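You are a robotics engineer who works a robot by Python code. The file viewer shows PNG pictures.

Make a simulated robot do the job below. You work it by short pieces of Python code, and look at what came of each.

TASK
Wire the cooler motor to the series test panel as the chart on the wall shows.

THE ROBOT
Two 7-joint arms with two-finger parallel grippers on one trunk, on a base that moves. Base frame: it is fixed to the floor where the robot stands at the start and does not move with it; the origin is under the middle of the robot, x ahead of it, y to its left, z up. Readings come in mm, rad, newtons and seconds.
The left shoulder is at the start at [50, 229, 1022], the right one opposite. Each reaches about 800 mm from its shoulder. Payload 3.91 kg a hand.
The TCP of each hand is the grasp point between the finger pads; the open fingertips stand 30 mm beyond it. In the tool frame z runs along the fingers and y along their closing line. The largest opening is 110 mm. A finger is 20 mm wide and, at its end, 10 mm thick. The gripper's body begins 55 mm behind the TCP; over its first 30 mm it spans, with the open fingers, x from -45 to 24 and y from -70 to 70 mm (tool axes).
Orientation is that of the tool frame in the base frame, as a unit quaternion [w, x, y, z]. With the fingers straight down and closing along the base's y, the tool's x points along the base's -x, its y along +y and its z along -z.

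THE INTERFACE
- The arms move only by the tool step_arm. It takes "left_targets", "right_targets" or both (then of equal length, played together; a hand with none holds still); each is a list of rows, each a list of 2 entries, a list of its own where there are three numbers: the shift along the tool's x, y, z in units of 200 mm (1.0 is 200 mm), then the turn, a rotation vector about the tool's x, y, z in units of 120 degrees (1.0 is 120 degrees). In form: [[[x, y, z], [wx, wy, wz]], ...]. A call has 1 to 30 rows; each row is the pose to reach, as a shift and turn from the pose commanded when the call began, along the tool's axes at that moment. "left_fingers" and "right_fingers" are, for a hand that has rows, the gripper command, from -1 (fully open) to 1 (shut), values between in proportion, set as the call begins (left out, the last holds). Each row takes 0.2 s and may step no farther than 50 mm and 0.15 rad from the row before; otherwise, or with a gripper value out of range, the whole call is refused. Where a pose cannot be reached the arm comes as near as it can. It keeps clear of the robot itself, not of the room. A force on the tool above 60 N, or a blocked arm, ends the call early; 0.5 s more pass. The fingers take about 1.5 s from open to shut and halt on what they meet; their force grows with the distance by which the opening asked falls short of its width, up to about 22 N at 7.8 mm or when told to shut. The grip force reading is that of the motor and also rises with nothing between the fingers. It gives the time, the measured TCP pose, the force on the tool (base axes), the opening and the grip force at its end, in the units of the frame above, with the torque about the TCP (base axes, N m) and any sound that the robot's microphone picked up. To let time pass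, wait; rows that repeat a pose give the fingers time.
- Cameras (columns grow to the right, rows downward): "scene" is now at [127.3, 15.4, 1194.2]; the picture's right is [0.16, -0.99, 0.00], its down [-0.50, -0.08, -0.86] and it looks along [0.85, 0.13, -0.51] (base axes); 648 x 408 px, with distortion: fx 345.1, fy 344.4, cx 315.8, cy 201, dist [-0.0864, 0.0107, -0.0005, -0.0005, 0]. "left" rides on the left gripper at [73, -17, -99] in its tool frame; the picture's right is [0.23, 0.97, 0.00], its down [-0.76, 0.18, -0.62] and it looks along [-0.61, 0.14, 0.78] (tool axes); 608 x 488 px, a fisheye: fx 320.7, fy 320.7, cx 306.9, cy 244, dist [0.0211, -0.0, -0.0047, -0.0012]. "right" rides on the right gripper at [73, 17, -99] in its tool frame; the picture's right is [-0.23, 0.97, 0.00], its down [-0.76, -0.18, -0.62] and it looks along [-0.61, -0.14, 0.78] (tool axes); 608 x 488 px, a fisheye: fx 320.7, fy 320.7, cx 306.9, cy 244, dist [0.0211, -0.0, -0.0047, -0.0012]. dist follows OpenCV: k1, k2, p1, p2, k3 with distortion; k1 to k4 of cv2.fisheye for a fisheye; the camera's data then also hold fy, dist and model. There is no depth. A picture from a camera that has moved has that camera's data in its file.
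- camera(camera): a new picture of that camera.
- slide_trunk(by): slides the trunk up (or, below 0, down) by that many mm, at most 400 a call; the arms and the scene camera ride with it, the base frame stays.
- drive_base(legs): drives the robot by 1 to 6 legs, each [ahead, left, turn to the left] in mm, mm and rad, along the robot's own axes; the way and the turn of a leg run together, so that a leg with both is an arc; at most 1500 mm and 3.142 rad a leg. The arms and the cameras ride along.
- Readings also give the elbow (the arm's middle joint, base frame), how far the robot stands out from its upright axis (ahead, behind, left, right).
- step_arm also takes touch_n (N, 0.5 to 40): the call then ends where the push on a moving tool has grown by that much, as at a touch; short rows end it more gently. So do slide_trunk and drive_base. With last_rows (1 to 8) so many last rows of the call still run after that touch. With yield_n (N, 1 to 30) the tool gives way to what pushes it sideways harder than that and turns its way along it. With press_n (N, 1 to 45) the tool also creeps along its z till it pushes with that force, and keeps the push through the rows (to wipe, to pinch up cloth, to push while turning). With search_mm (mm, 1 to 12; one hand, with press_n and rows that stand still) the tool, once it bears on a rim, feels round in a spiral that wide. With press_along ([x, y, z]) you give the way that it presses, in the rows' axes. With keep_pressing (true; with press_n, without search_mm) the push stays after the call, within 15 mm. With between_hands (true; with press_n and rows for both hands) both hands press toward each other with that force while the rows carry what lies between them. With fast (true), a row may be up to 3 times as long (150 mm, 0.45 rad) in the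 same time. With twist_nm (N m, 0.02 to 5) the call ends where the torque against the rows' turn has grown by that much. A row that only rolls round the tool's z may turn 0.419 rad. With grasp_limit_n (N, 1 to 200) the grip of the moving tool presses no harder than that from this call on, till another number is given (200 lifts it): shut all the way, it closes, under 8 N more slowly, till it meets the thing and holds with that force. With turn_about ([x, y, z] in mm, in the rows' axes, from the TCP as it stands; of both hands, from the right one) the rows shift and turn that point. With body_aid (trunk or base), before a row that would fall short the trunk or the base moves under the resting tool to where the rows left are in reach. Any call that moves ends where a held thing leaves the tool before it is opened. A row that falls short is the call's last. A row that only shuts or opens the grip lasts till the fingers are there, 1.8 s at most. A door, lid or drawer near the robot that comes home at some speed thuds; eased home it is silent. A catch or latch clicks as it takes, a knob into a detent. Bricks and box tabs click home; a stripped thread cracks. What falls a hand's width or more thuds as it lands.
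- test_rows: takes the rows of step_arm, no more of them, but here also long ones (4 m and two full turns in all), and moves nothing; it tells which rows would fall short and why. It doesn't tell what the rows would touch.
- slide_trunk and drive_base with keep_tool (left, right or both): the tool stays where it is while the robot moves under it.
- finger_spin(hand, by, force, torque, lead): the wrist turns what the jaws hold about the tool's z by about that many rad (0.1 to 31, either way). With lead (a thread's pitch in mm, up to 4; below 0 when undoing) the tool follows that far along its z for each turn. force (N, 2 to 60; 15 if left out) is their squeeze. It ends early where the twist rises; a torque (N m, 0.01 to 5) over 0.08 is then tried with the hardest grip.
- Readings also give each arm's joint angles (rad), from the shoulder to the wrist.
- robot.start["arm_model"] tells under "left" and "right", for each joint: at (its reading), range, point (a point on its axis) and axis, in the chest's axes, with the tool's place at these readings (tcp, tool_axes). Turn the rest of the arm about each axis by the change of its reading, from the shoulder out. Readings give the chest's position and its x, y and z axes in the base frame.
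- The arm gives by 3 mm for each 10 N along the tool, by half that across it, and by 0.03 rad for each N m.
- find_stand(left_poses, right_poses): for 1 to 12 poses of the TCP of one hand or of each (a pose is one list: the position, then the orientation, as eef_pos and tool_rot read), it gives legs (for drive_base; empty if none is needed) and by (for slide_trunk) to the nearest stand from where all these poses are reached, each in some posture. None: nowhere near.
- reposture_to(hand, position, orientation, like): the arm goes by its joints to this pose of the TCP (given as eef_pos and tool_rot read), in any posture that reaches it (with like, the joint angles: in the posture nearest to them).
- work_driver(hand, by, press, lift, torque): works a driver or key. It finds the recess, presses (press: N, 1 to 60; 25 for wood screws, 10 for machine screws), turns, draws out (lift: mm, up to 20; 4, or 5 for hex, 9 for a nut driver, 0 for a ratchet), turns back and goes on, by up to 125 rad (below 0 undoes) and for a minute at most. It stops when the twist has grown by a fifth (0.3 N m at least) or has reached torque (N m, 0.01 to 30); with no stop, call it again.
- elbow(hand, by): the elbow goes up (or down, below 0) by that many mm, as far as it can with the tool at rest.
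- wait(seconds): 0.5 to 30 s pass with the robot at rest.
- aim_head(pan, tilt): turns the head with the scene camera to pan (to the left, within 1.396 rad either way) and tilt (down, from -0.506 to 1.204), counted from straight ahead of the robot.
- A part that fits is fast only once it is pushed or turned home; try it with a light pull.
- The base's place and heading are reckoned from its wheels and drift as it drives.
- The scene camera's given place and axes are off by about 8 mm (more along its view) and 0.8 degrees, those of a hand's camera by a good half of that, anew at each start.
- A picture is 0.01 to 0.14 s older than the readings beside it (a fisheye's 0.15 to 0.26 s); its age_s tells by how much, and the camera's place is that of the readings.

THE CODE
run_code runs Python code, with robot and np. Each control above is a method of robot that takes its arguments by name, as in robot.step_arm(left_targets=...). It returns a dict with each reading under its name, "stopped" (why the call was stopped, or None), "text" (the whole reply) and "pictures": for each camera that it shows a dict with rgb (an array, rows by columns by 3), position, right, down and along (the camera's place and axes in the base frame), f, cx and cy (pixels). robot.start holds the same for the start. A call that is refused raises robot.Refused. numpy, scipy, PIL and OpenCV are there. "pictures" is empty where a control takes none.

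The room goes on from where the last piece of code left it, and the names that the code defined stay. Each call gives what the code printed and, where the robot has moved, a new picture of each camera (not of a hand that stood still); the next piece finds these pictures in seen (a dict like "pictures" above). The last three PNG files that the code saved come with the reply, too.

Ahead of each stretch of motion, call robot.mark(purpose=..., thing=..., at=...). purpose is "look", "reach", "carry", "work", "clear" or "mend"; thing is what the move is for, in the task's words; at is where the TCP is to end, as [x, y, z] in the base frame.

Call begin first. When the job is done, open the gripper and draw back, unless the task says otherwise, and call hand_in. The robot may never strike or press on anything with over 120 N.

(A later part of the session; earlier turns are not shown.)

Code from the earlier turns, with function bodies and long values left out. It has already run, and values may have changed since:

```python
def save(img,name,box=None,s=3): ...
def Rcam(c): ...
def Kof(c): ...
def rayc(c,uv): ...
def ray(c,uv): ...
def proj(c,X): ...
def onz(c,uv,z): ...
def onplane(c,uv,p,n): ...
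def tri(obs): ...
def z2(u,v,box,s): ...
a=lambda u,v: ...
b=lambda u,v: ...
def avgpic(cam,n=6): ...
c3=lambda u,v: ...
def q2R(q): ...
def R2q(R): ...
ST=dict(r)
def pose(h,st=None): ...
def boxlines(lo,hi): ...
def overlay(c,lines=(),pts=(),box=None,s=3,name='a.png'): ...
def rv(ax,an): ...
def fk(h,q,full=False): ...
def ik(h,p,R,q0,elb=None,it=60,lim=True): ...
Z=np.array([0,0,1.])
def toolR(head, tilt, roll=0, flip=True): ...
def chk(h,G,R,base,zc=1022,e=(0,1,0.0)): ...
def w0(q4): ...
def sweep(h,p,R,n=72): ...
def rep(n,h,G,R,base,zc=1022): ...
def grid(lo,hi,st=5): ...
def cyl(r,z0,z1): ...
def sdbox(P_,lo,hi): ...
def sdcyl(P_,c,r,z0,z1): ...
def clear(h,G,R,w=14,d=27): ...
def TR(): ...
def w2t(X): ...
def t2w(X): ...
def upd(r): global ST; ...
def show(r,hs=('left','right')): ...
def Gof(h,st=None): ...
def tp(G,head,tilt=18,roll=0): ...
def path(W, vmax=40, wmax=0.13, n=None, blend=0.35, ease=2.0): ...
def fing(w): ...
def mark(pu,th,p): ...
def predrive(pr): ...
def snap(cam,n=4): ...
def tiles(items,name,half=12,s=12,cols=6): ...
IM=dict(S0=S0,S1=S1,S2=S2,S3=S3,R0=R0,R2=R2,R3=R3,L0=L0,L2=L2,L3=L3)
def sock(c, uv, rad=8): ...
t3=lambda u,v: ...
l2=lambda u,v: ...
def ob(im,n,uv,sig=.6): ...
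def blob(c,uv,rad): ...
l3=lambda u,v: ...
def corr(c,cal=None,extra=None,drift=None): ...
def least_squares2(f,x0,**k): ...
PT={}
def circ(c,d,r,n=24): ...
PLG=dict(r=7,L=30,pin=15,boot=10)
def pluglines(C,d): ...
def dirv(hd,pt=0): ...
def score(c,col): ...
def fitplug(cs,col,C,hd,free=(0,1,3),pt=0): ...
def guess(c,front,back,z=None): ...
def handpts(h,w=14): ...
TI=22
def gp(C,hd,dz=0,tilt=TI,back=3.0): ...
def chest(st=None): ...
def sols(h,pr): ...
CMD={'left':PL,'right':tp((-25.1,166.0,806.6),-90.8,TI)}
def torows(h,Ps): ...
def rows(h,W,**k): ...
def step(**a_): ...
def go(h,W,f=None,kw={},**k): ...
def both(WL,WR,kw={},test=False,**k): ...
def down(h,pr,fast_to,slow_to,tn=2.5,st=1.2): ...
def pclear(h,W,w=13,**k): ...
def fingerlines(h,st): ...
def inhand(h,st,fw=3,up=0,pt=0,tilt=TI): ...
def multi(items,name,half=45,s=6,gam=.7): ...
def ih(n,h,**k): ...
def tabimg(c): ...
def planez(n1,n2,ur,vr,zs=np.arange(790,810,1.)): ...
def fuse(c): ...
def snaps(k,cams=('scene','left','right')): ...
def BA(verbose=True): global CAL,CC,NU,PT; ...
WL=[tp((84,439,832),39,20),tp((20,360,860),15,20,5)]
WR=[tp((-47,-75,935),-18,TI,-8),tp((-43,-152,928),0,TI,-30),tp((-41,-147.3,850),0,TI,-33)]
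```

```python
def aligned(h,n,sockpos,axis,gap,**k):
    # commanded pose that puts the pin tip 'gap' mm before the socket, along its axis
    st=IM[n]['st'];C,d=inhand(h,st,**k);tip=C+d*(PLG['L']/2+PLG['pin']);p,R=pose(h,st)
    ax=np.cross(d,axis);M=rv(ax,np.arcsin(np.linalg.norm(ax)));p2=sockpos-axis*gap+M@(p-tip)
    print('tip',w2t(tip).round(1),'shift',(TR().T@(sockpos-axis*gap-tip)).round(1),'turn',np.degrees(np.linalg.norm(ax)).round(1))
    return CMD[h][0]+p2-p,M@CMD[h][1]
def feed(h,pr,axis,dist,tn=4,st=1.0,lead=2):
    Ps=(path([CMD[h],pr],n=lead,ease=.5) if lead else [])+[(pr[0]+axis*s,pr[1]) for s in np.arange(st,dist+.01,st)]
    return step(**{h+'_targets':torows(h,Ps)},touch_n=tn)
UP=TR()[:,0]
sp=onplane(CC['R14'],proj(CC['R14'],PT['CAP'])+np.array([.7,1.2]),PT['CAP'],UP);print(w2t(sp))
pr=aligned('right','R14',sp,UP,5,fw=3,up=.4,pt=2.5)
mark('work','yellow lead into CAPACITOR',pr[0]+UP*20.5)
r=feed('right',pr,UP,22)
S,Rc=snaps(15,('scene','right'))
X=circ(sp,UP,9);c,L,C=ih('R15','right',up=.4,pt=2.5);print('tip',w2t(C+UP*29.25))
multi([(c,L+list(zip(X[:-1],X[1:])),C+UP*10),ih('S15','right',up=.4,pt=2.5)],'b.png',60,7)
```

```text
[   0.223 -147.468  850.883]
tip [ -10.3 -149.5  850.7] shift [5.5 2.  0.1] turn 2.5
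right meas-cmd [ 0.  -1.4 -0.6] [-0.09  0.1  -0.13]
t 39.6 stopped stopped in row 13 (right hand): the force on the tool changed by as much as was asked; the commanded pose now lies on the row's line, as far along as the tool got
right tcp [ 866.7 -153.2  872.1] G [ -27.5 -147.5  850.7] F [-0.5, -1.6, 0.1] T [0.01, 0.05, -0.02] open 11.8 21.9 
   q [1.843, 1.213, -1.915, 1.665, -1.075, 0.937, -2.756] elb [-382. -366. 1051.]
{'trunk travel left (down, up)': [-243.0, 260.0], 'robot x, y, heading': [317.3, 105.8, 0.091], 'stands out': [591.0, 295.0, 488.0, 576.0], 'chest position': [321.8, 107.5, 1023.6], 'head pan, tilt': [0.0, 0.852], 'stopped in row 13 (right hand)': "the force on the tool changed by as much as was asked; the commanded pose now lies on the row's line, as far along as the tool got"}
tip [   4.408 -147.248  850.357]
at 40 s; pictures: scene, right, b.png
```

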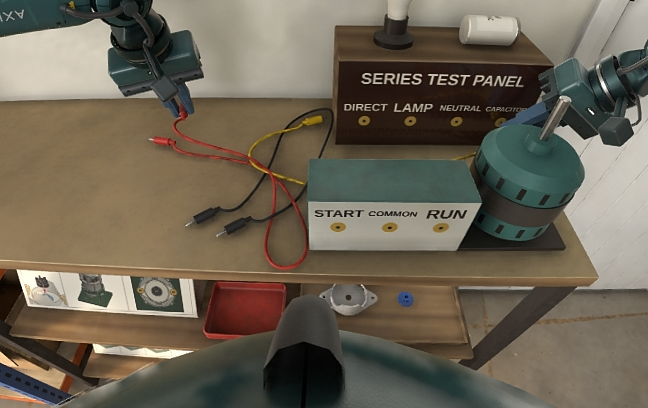

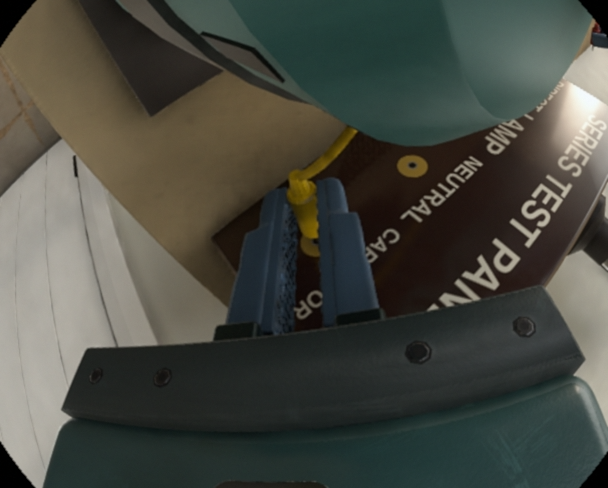

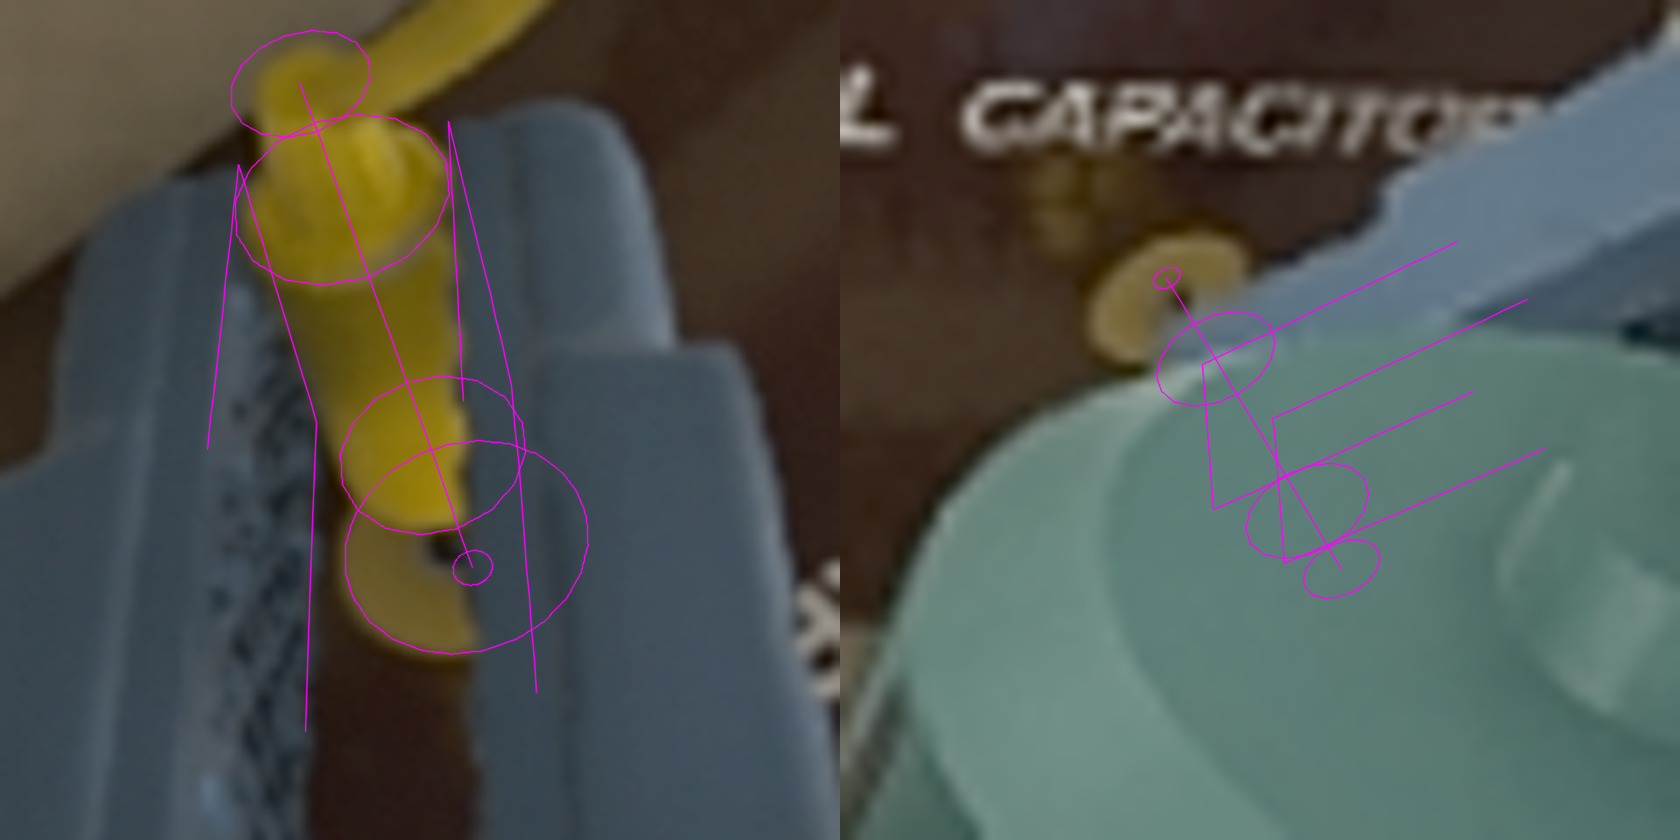

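```python
pr=(CMD['right'][0]-TR()[:,1]*.2,CMD['right'][1])
mark('work','yellow lead into CAPACITOR',pr[0]+UP*12)
r=feed('right',pr,UP,15,tn=18,lead=0)
S,Rc=snaps(16,('scene','right'))
X=circ(sp,UP,9);c,L,C=ih('R16','right',up=.4,pt=2.5);print('tip',w2t(C+UP*29.25))
multi([(c,L+list(zip(X[:-1],X[1:])),C+UP*10),(c,[],C+UP*10)],'b.png',60,7)
```

```text
right meas-cmd [-2.6 -2.   1. ] [-0.3   0.57 -0.03]
t 42.9 stopped None
right tcp [ 879.1 -152.9  873.7] G [ -15.4 -148.3  852.2] F [-9.3, -4.2, -0.1] T [-0.09, 0.16, 0.02] open 11.7 22.3 
   q [1.824, 1.171, -1.901, 1.6, -1.051, 0.956, -2.782] elb [-368. -362. 1051.]
{'trunk travel left (down, up)': [-243.0, 260.0], 'robot x, y, heading': [317.3, 105.8, 0.091], 'stands out': [591.0, 295.0, 488.0, 570.0], 'chest position': [322.2, 107.4, 1021.8], 'head pan, tilt': [0.0, 0.852], 'heard': 'snap'}
tip [  16.124 -148.002  852.061]
at 43 s; pictures: scene, right, b.png
```

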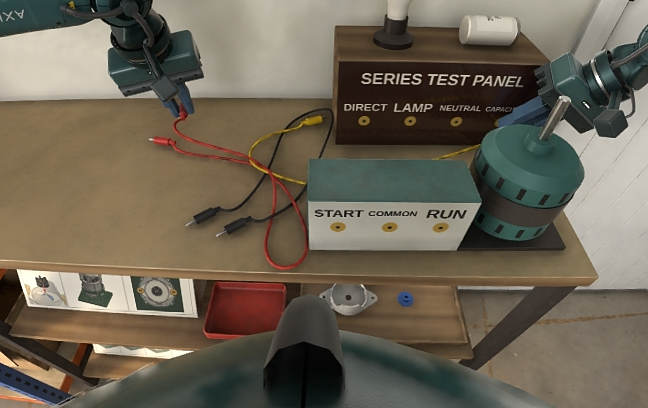

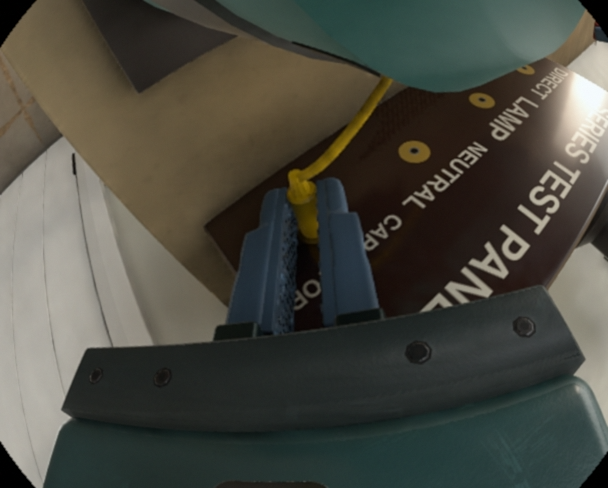

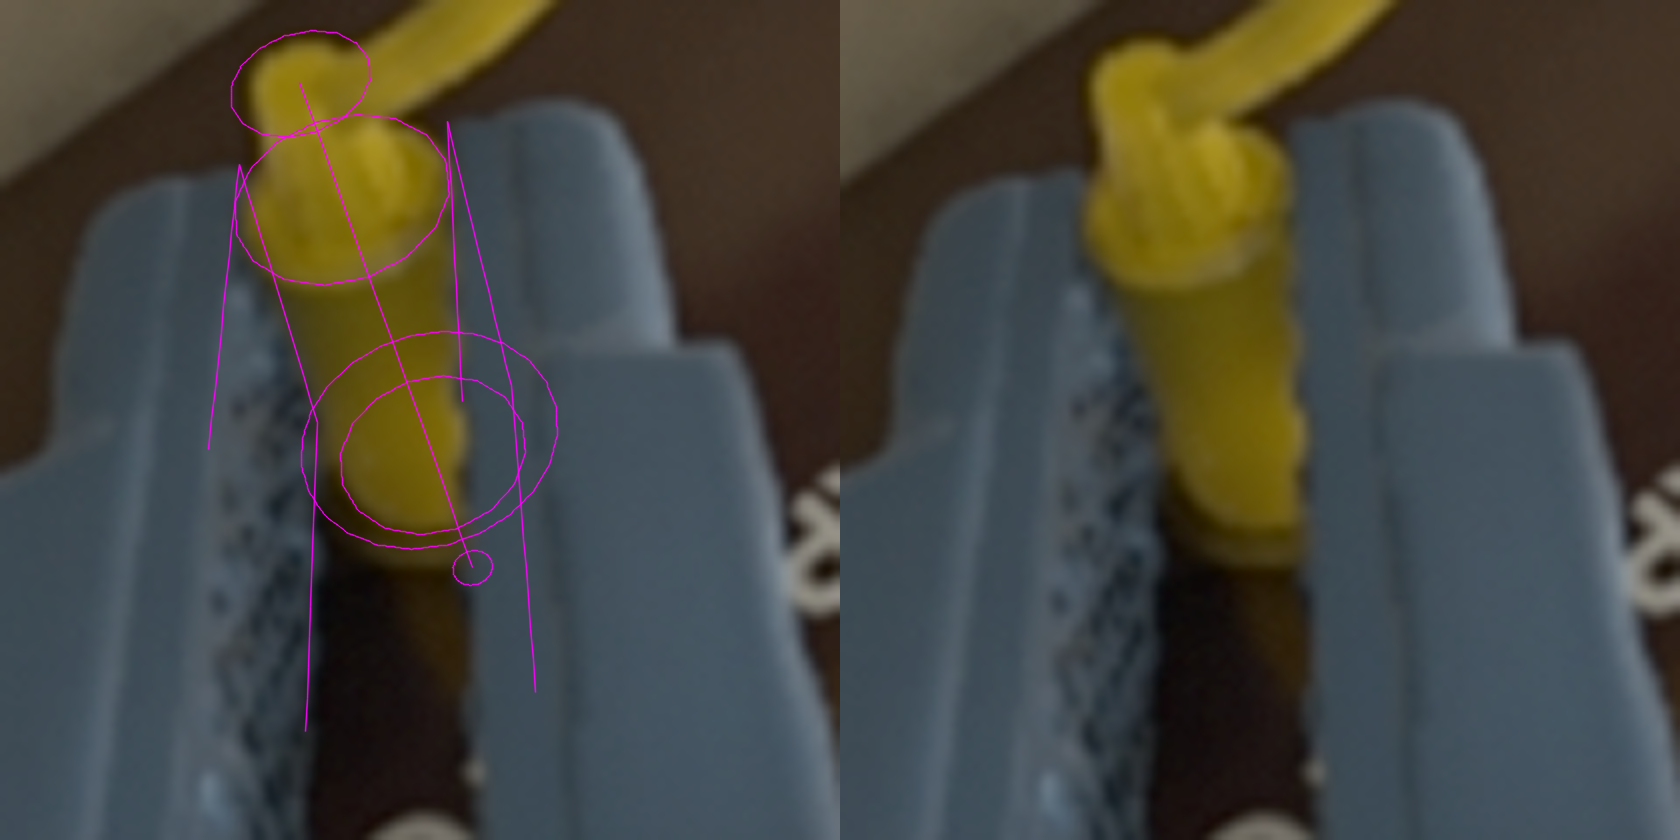

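```python
def pull(h,axis,d,lat=np.zeros(3)):
    p,R=CMD[h];Ps=[(p+(-axis*d+lat)*k,R) for k in (.4,.75,1,1,1)]
    r=step(**{h+'_targets':torows(h,Ps)});print('F table',(TR().T@np.array(r[h+'_force'])).round(1));return r
mark('work','yellow lead, light pull',CMD['right'][0]-UP*3.2)
r=pull('right',UP,3.2,-TR()[:,1]*.3)
```

```text
right meas-cmd [ 0.4 -1.6  0.6] [-0.3   0.04 -0.31]
t 44.0 stopped None
right tcp [ 878.9 -152.8  873.3] G [ -15.3 -148.3  851.9] F [0.9, -1.7, -0.3] T [-0.08, 0.07, -0.09] open 11.7 22.0 
   q [1.824, 1.178, -1.901, 1.613, -1.059, 0.942, -2.775] elb [-371. -363. 1051.]
{'trunk travel left (down, up)': [-243.0, 260.0], 'robot x, y, heading': [323.0, 111.6, 0.095], 'stands out': [591.0, 295.0, 488.0, 571.0], 'chest position': [323.4, 106.9, 1024.1], 'head pan, tilt': [0.0, 0.852]}
F table [ 0.7 -1.8 -0.3]
at 44 s; pictures: scene
```

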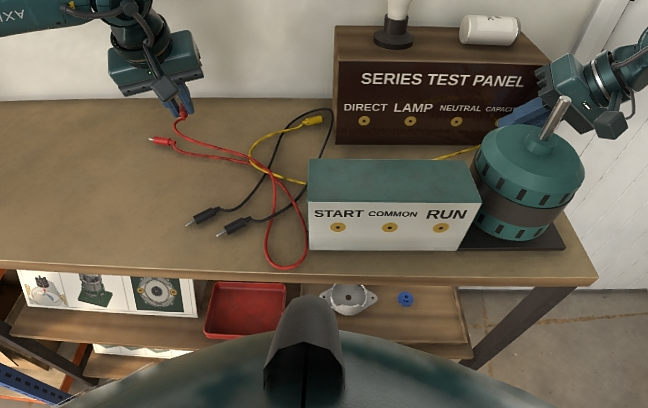

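```python
r=pull('right',UP,.7,-TR()[:,1]*.2)
S,Rc=snaps(17,('scene','right'))
c,L,C=ih('R17','right',up=.4,pt=2.5)
multi([(CC['R16'],[],C+UP*10),(c,[],C+UP*10)],'b.png',60,7)
```

```text
right meas-cmd [ 1.  -1.3  0.5] [-0.4  -0.13 -0.5 ]
t 45.1 stopped None
right tcp [ 878.8 -152.7  873.2] G [ -15.3 -148.2  851.8] F [2.1, -3.1, -1.4] T [-0.08, -0.03, -0.15] open 11.7 22.2 
   q [1.826, 1.182, -1.901, 1.618, -1.065, 0.939, -2.772] elb [-371. -361. 1049.]
{'trunk travel left (down, up)': [-243.0, 260.0], 'robot x, y, heading': [322.9, 111.6, 0.095], 'stands out': [592.0, 295.0, 488.0, 572.0], 'chest position': [323.5, 106.9, 1024.1], 'head pan, tilt': [0.0, 0.852]}
F table [ 1.8 -3.3 -1.4]
at 45 s; pictures: scene, b.png
```

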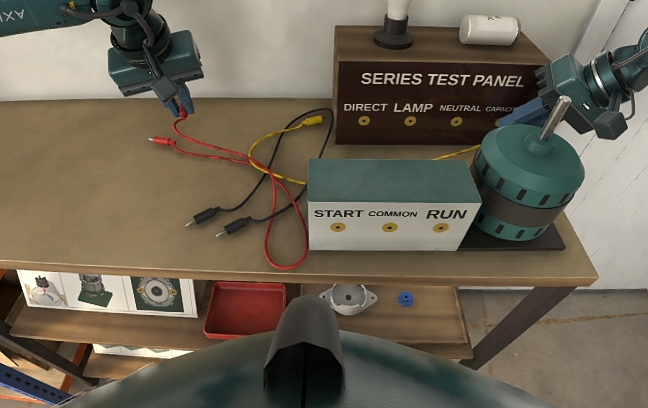

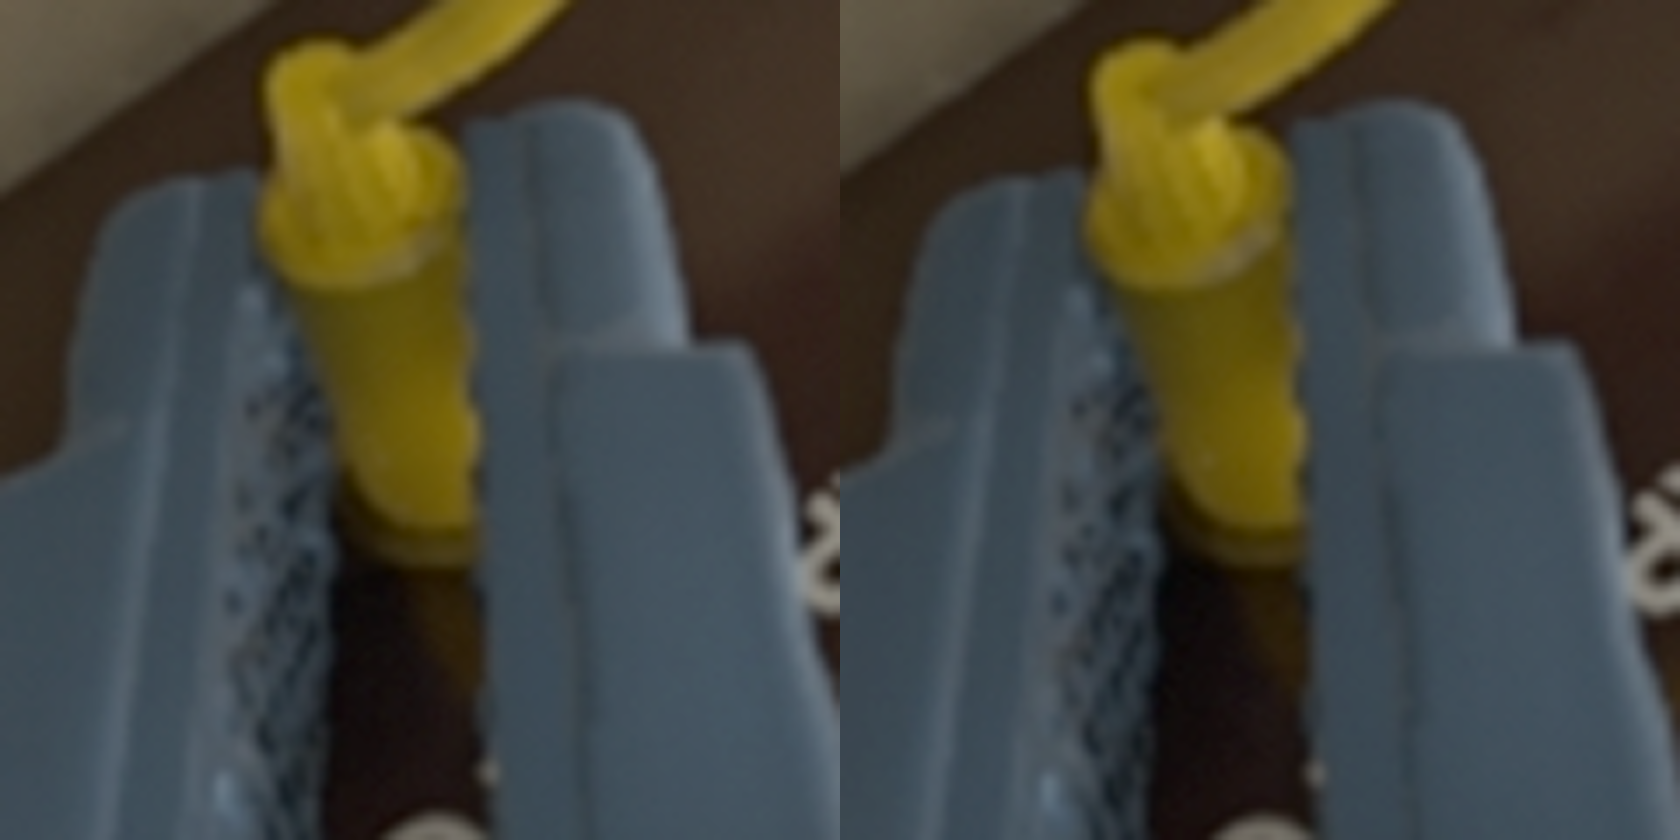

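```python
def release(h,axis,d=.7,w=27):
    p,R=CMD[h];return step(**{h+'_targets':torows(h,[(p+axis*d,R)]),h+'_fingers':fing(w)})
WR=[tp((-24,-168,882),0,20,-33),tp((-60,-195,950),0,20,-20)]
WL=[tp((-52,205,905),5,20,10),tp((-48,10,895),0,20,15),tp((-39,-1.5,850.5),0,20,15)]
if min(pclear('right',WR,27)+5,pclear('left',WL))>5:
    mark('clear','yellow lead',WR[-1][0])
    release('right',UP)
    n=len(rows('left',WL,vmax=24));rr=rows('right',WR,vmax=14);rr+=[rr[-1]]*(n-len(rr));a_=dict(left_targets=rows('left',WL,vmax=24),right_targets=rr)
    t=robot.test_rows(**a_)['text'];print(t)
    if 'every row' in t:
        mark('carry','red lead to LAMP',WL[-1][0])
        step(**a_)
        S,Lc,Rc=snaps(18);save(S['rgb'],'a.png',(100,0,600,280),4)
        X=circ(PT['LAMP'],UP,9);XL=list(zip(X[:-1],X[1:]))
        multi([(c,L+XL,C+UP*15) for c,L,C in [ih(n,'left',fw=1,tilt=20) for n in('L18','S18','R18')]],'b.png',52,6)
```

```text
right [(4, ('bump', 'panel')), (7, ('fing', 'panel')), (19, ('cam', 'motor')), (22, ('body', 'panel'))]
left [(27, ('bump', 'panel')), (30, ('fing', 'panel')), (35, ('cam', 'box')), (38, ('body', 'motor'))]
right meas-cmd [-0.3  0.5 -1.4] [-0.27 -0.09  0.15]
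t 45.7 stopped None
right tcp [ 878.  -151.   871.3] G [ -16.1 -146.3  849.9] F [-1.1, 0.2, 0.1] T [-0.01, 0.0, -0.01] open 26.3 0.1 
   q [1.822, 1.176, -1.897, 1.614, -1.059, 0.942, -2.78] elb [-366. -363. 1052.]
{'trunk travel left (down, up)': [-243.0, 260.0], 'robot x, y, heading': [322.9, 111.6, 0.095], 'stands out': [591.0, 295.0, 488.0, 571.0], 'chest position': [323.4, 107.1, 1024.1], 'head pan, tilt': [0.0, 0.852]}
every row is in reach
left meas-cmd [ 2.2  0.5 -0.5] [-0.24  0.06 -0.23]
right meas-cmd [ 0.9 -0.5 -0.3] [ 0.11  0.05 -0.27]
t 50.6 stopped None
left tcp [842.3  12.1 874.5] G [-36.8  -1.1 850. ] F [0.2, 0.5, -0.8] T [-0.02, 0.03, -0.01] open 11.4 22.5 
   q [1.801, -0.073, -1.789, 1.292, -1.587, 1.091, -1.686] elb [-204.  338. 1091.]
right tcp [ 838.9 -198.8  973.5] G [ -59.1 -195.5  949.7] F [-0.5, 0.1, -1.3] T [-0.04, 0.0, 0.02] open 26.3 0.1 
   q [2.07, 1.276, -1.799, 1.714, -1.243, 1.33, -2.632] elb [-406. -372. 1072.]
{'trunk travel left (down, up)': [-243.0, 260.0], 'robot x, y, heading': [322.9, 111.6, 0.095], 'stands out': [530.0, 295.0, 295.0, 581.0], 'chest position': [323.3, 107.1, 1024.2], 'head pan, tilt': [0.0, 0.852]}
at 51 s; pictures: scene, right, left, a.png, b.png
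```

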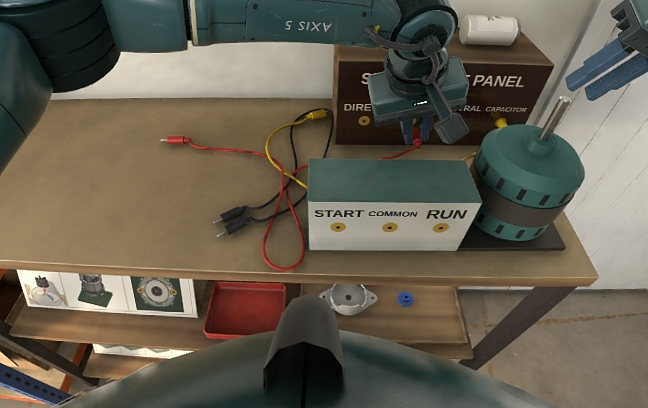

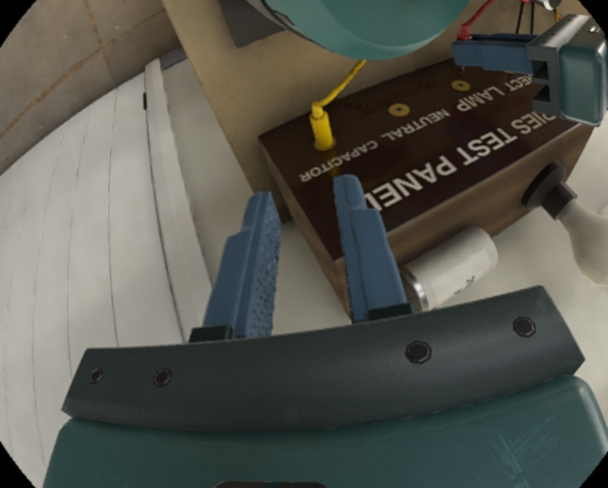

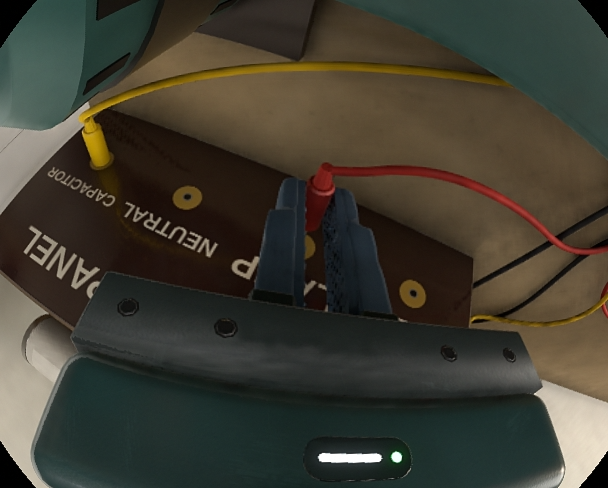

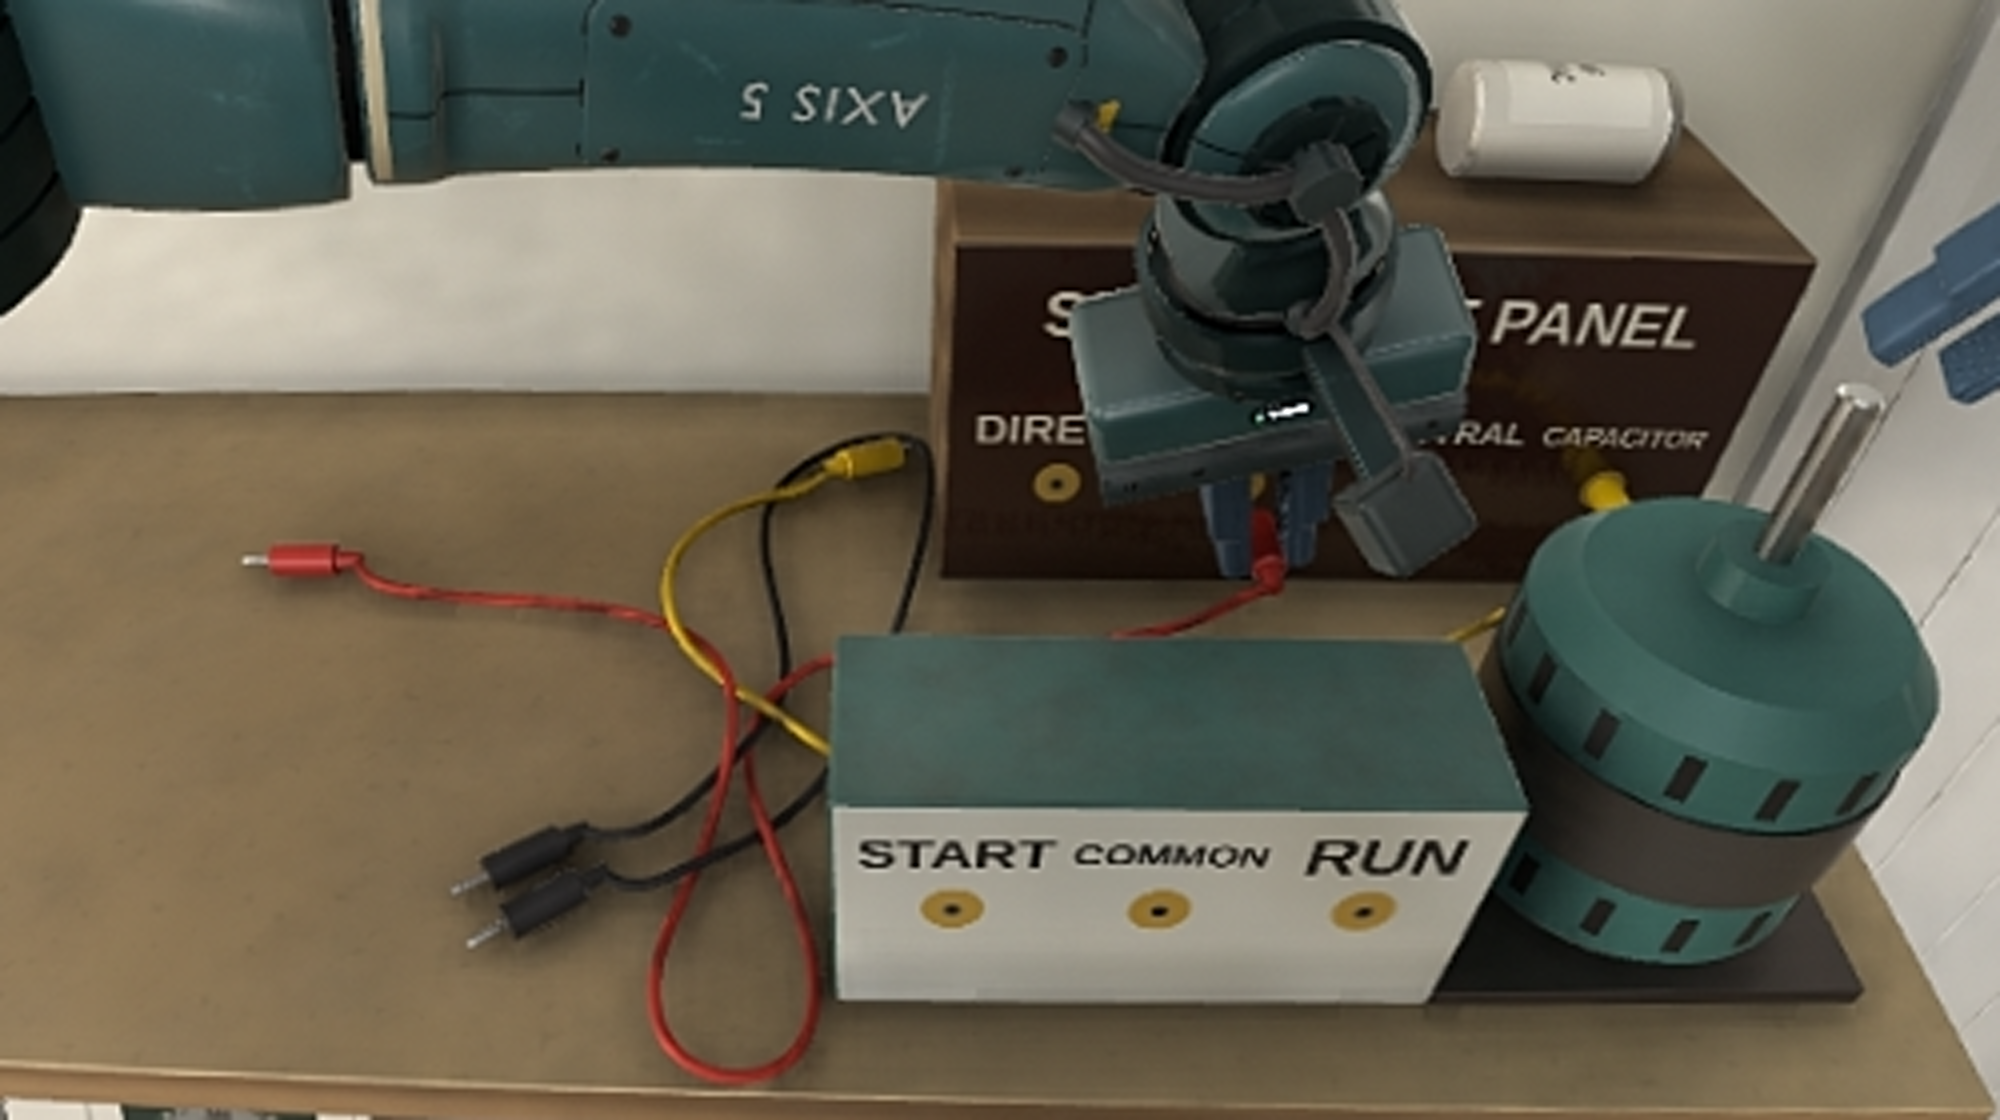

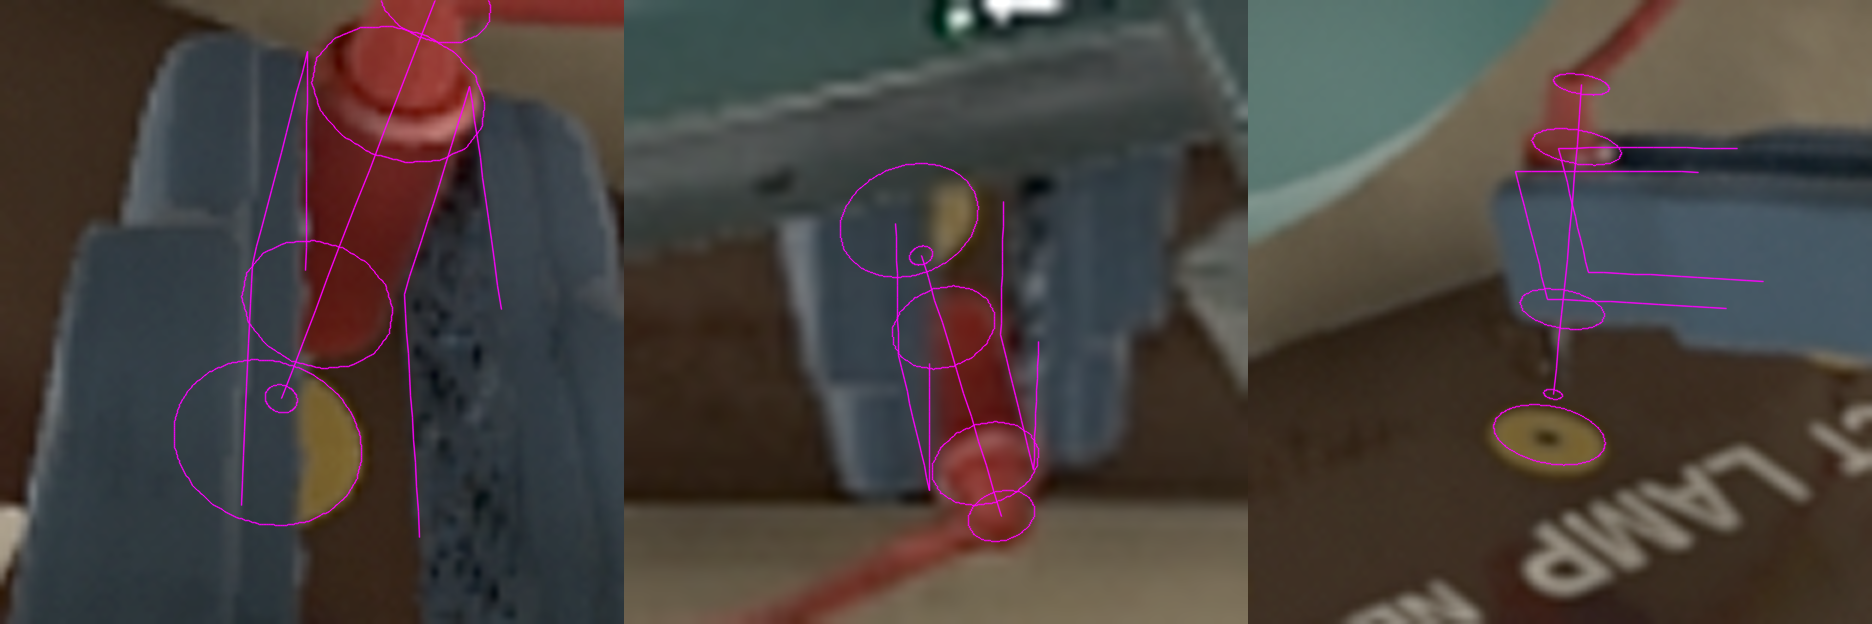

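```python
K=dict(fw=.7,up=-.9,pt=1,tilt=20)
pr=aligned('left','L18',PT['LAMP'],UP,4,**K)
mark('work','red lead into LAMP',pr[0]+UP*19.5)
r=feed('left',pr,UP,14,tn=4)
def look(h,k,sockp,ax,K,cams=('left','scene','right')):
    cs=snaps(k,cams);X=circ(sockp,ax,9);XL=list(zip(X[:-1],X[1:]));it=[ih(c[0].upper()+str(k),h,**K) for c in cams]
    print('depth',[round(float((C+ax*29.25-sockp)@ax),1) for c,L,C in it],'F',(TR().T@np.array(ST[h+'_force'])).round(1))
    multi([(c,L+XL,C+ax*8) for c,L,C in it],'b.png',52,6);multi([(c,[],C+ax*8) for c,L,C in it],'c.png',52,6)
look('left',19,PT['LAMP'],UP,K)
```

```text
tip [ -6.4  -1.5 849.5] shift [3.4 0.4 0.5] turn 0.8
left meas-cmd [ 0.   0.1 -0.6] [-0.11  0.41 -0.1 ]
t 54.2 stopped stopped in row 15 (left hand): the force on the tool changed by as much as was asked; the commanded pose now lies on the row's line, as far along as the tool got
left tcp [856.2  13.4 875.5] G [-23.3  -1.  850.8] F [-0.5, 0.1, -1.9] T [0.01, 0.06, 0.01] open 11.4 21.8 
   q [1.784, -0.086, -1.777, 1.218, -1.557, 1.105, -1.758] elb [-203.  329. 1082.]
{'trunk travel left (down, up)': [-243.0, 260.0], 'robot x, y, heading': [323.0, 111.6, 0.095], 'stands out': [545.0, 295.0, 295.0, 581.0], 'chest position': [323.5, 107.0, 1024.2], 'head pan, tilt': [0.0, 0.852], 'stopped in row 15 (left hand)': "the force on the tool changed by as much as was asked; the commanded pose now lies on the row's line, as far along as the tool got"}
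depth [5.1, 5.6, 5.6] F [-0.5  0.1 -1.9]
at 54 s; pictures: scene, left, b.png, c.png
```

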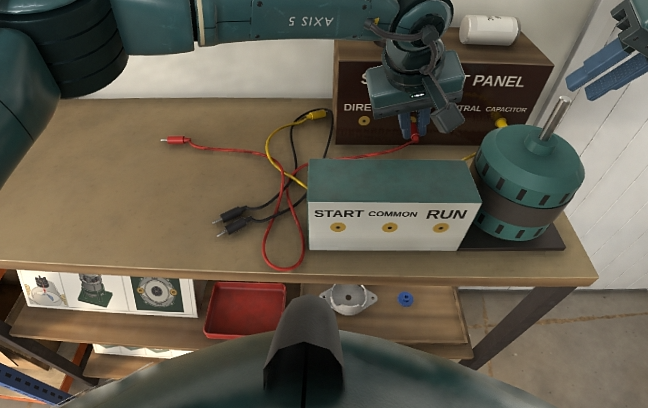

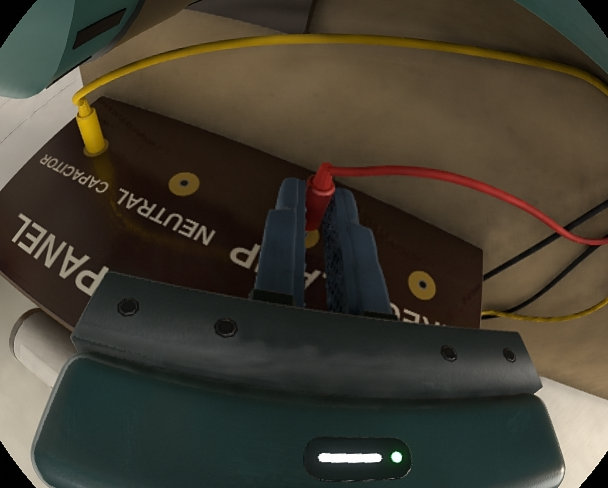

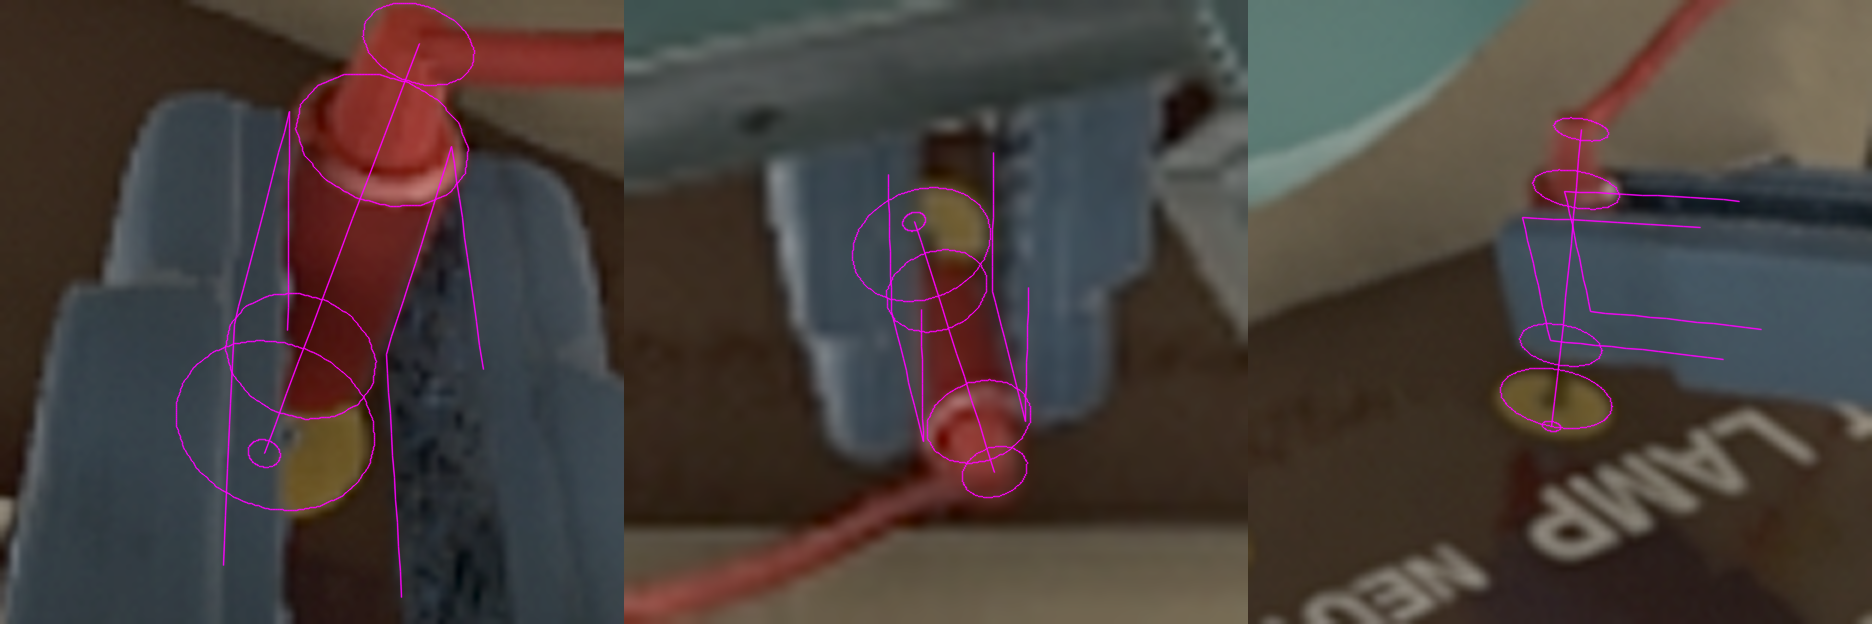

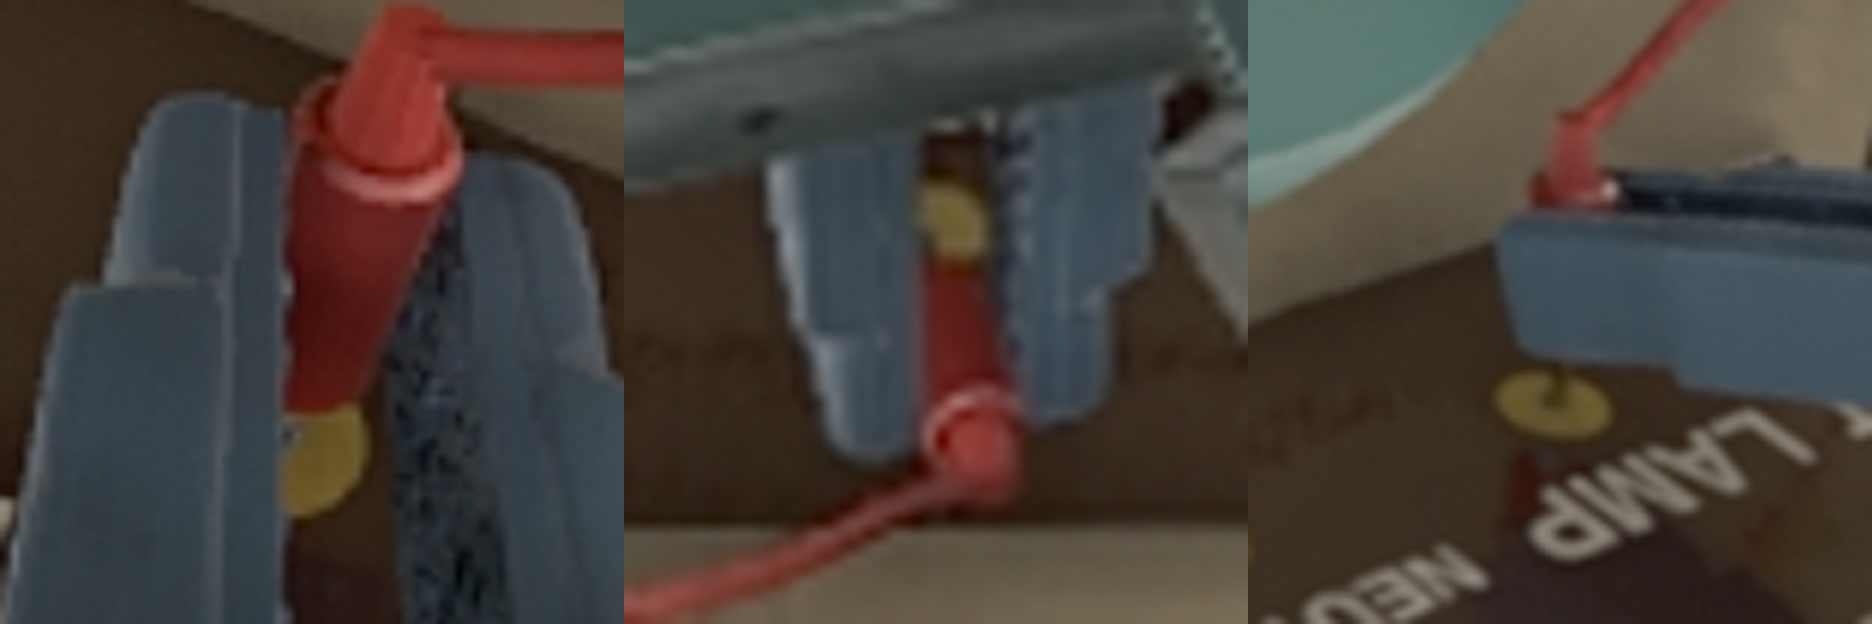

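```python
pr=(CMD['left'][0]-Z*.3,CMD['left'][1])
mark('work','red lead into LAMP',pr[0]+UP*11)
r=feed('left',pr,UP,14.4,tn=18,lead=0,st=1.2)
look('left',20,PT['LAMP'],UP,K)
```

```text
left meas-cmd [-6.6  1.  -1.6] [ 0.06  0.73 -0.35]
t 56.9 stopped None
left tcp [863.9  15.  874.2] G [-15.7  -0.1 849.4] F [-9.9, 3.0, -1.4] T [0.14, 0.31, 0.1] open 11.3 22.0 
   q [1.768, -0.101, -1.77, 1.157, -1.538, 1.115, -1.81] elb [-204.  326. 1080.]
{'trunk travel left (down, up)': [-243.0, 260.0], 'robot x, y, heading': [322.9, 111.6, 0.095], 'stands out': [554.0, 295.0, 295.0, 581.0], 'chest position': [322.1, 108.0, 1021.9], 'head pan, tilt': [0.0, 0.852]}
depth [13.3, 13.2, 13.2] F [-9.6  3.9 -1.4]
at 57 s; pictures: scene, left, b.png, c.png
```

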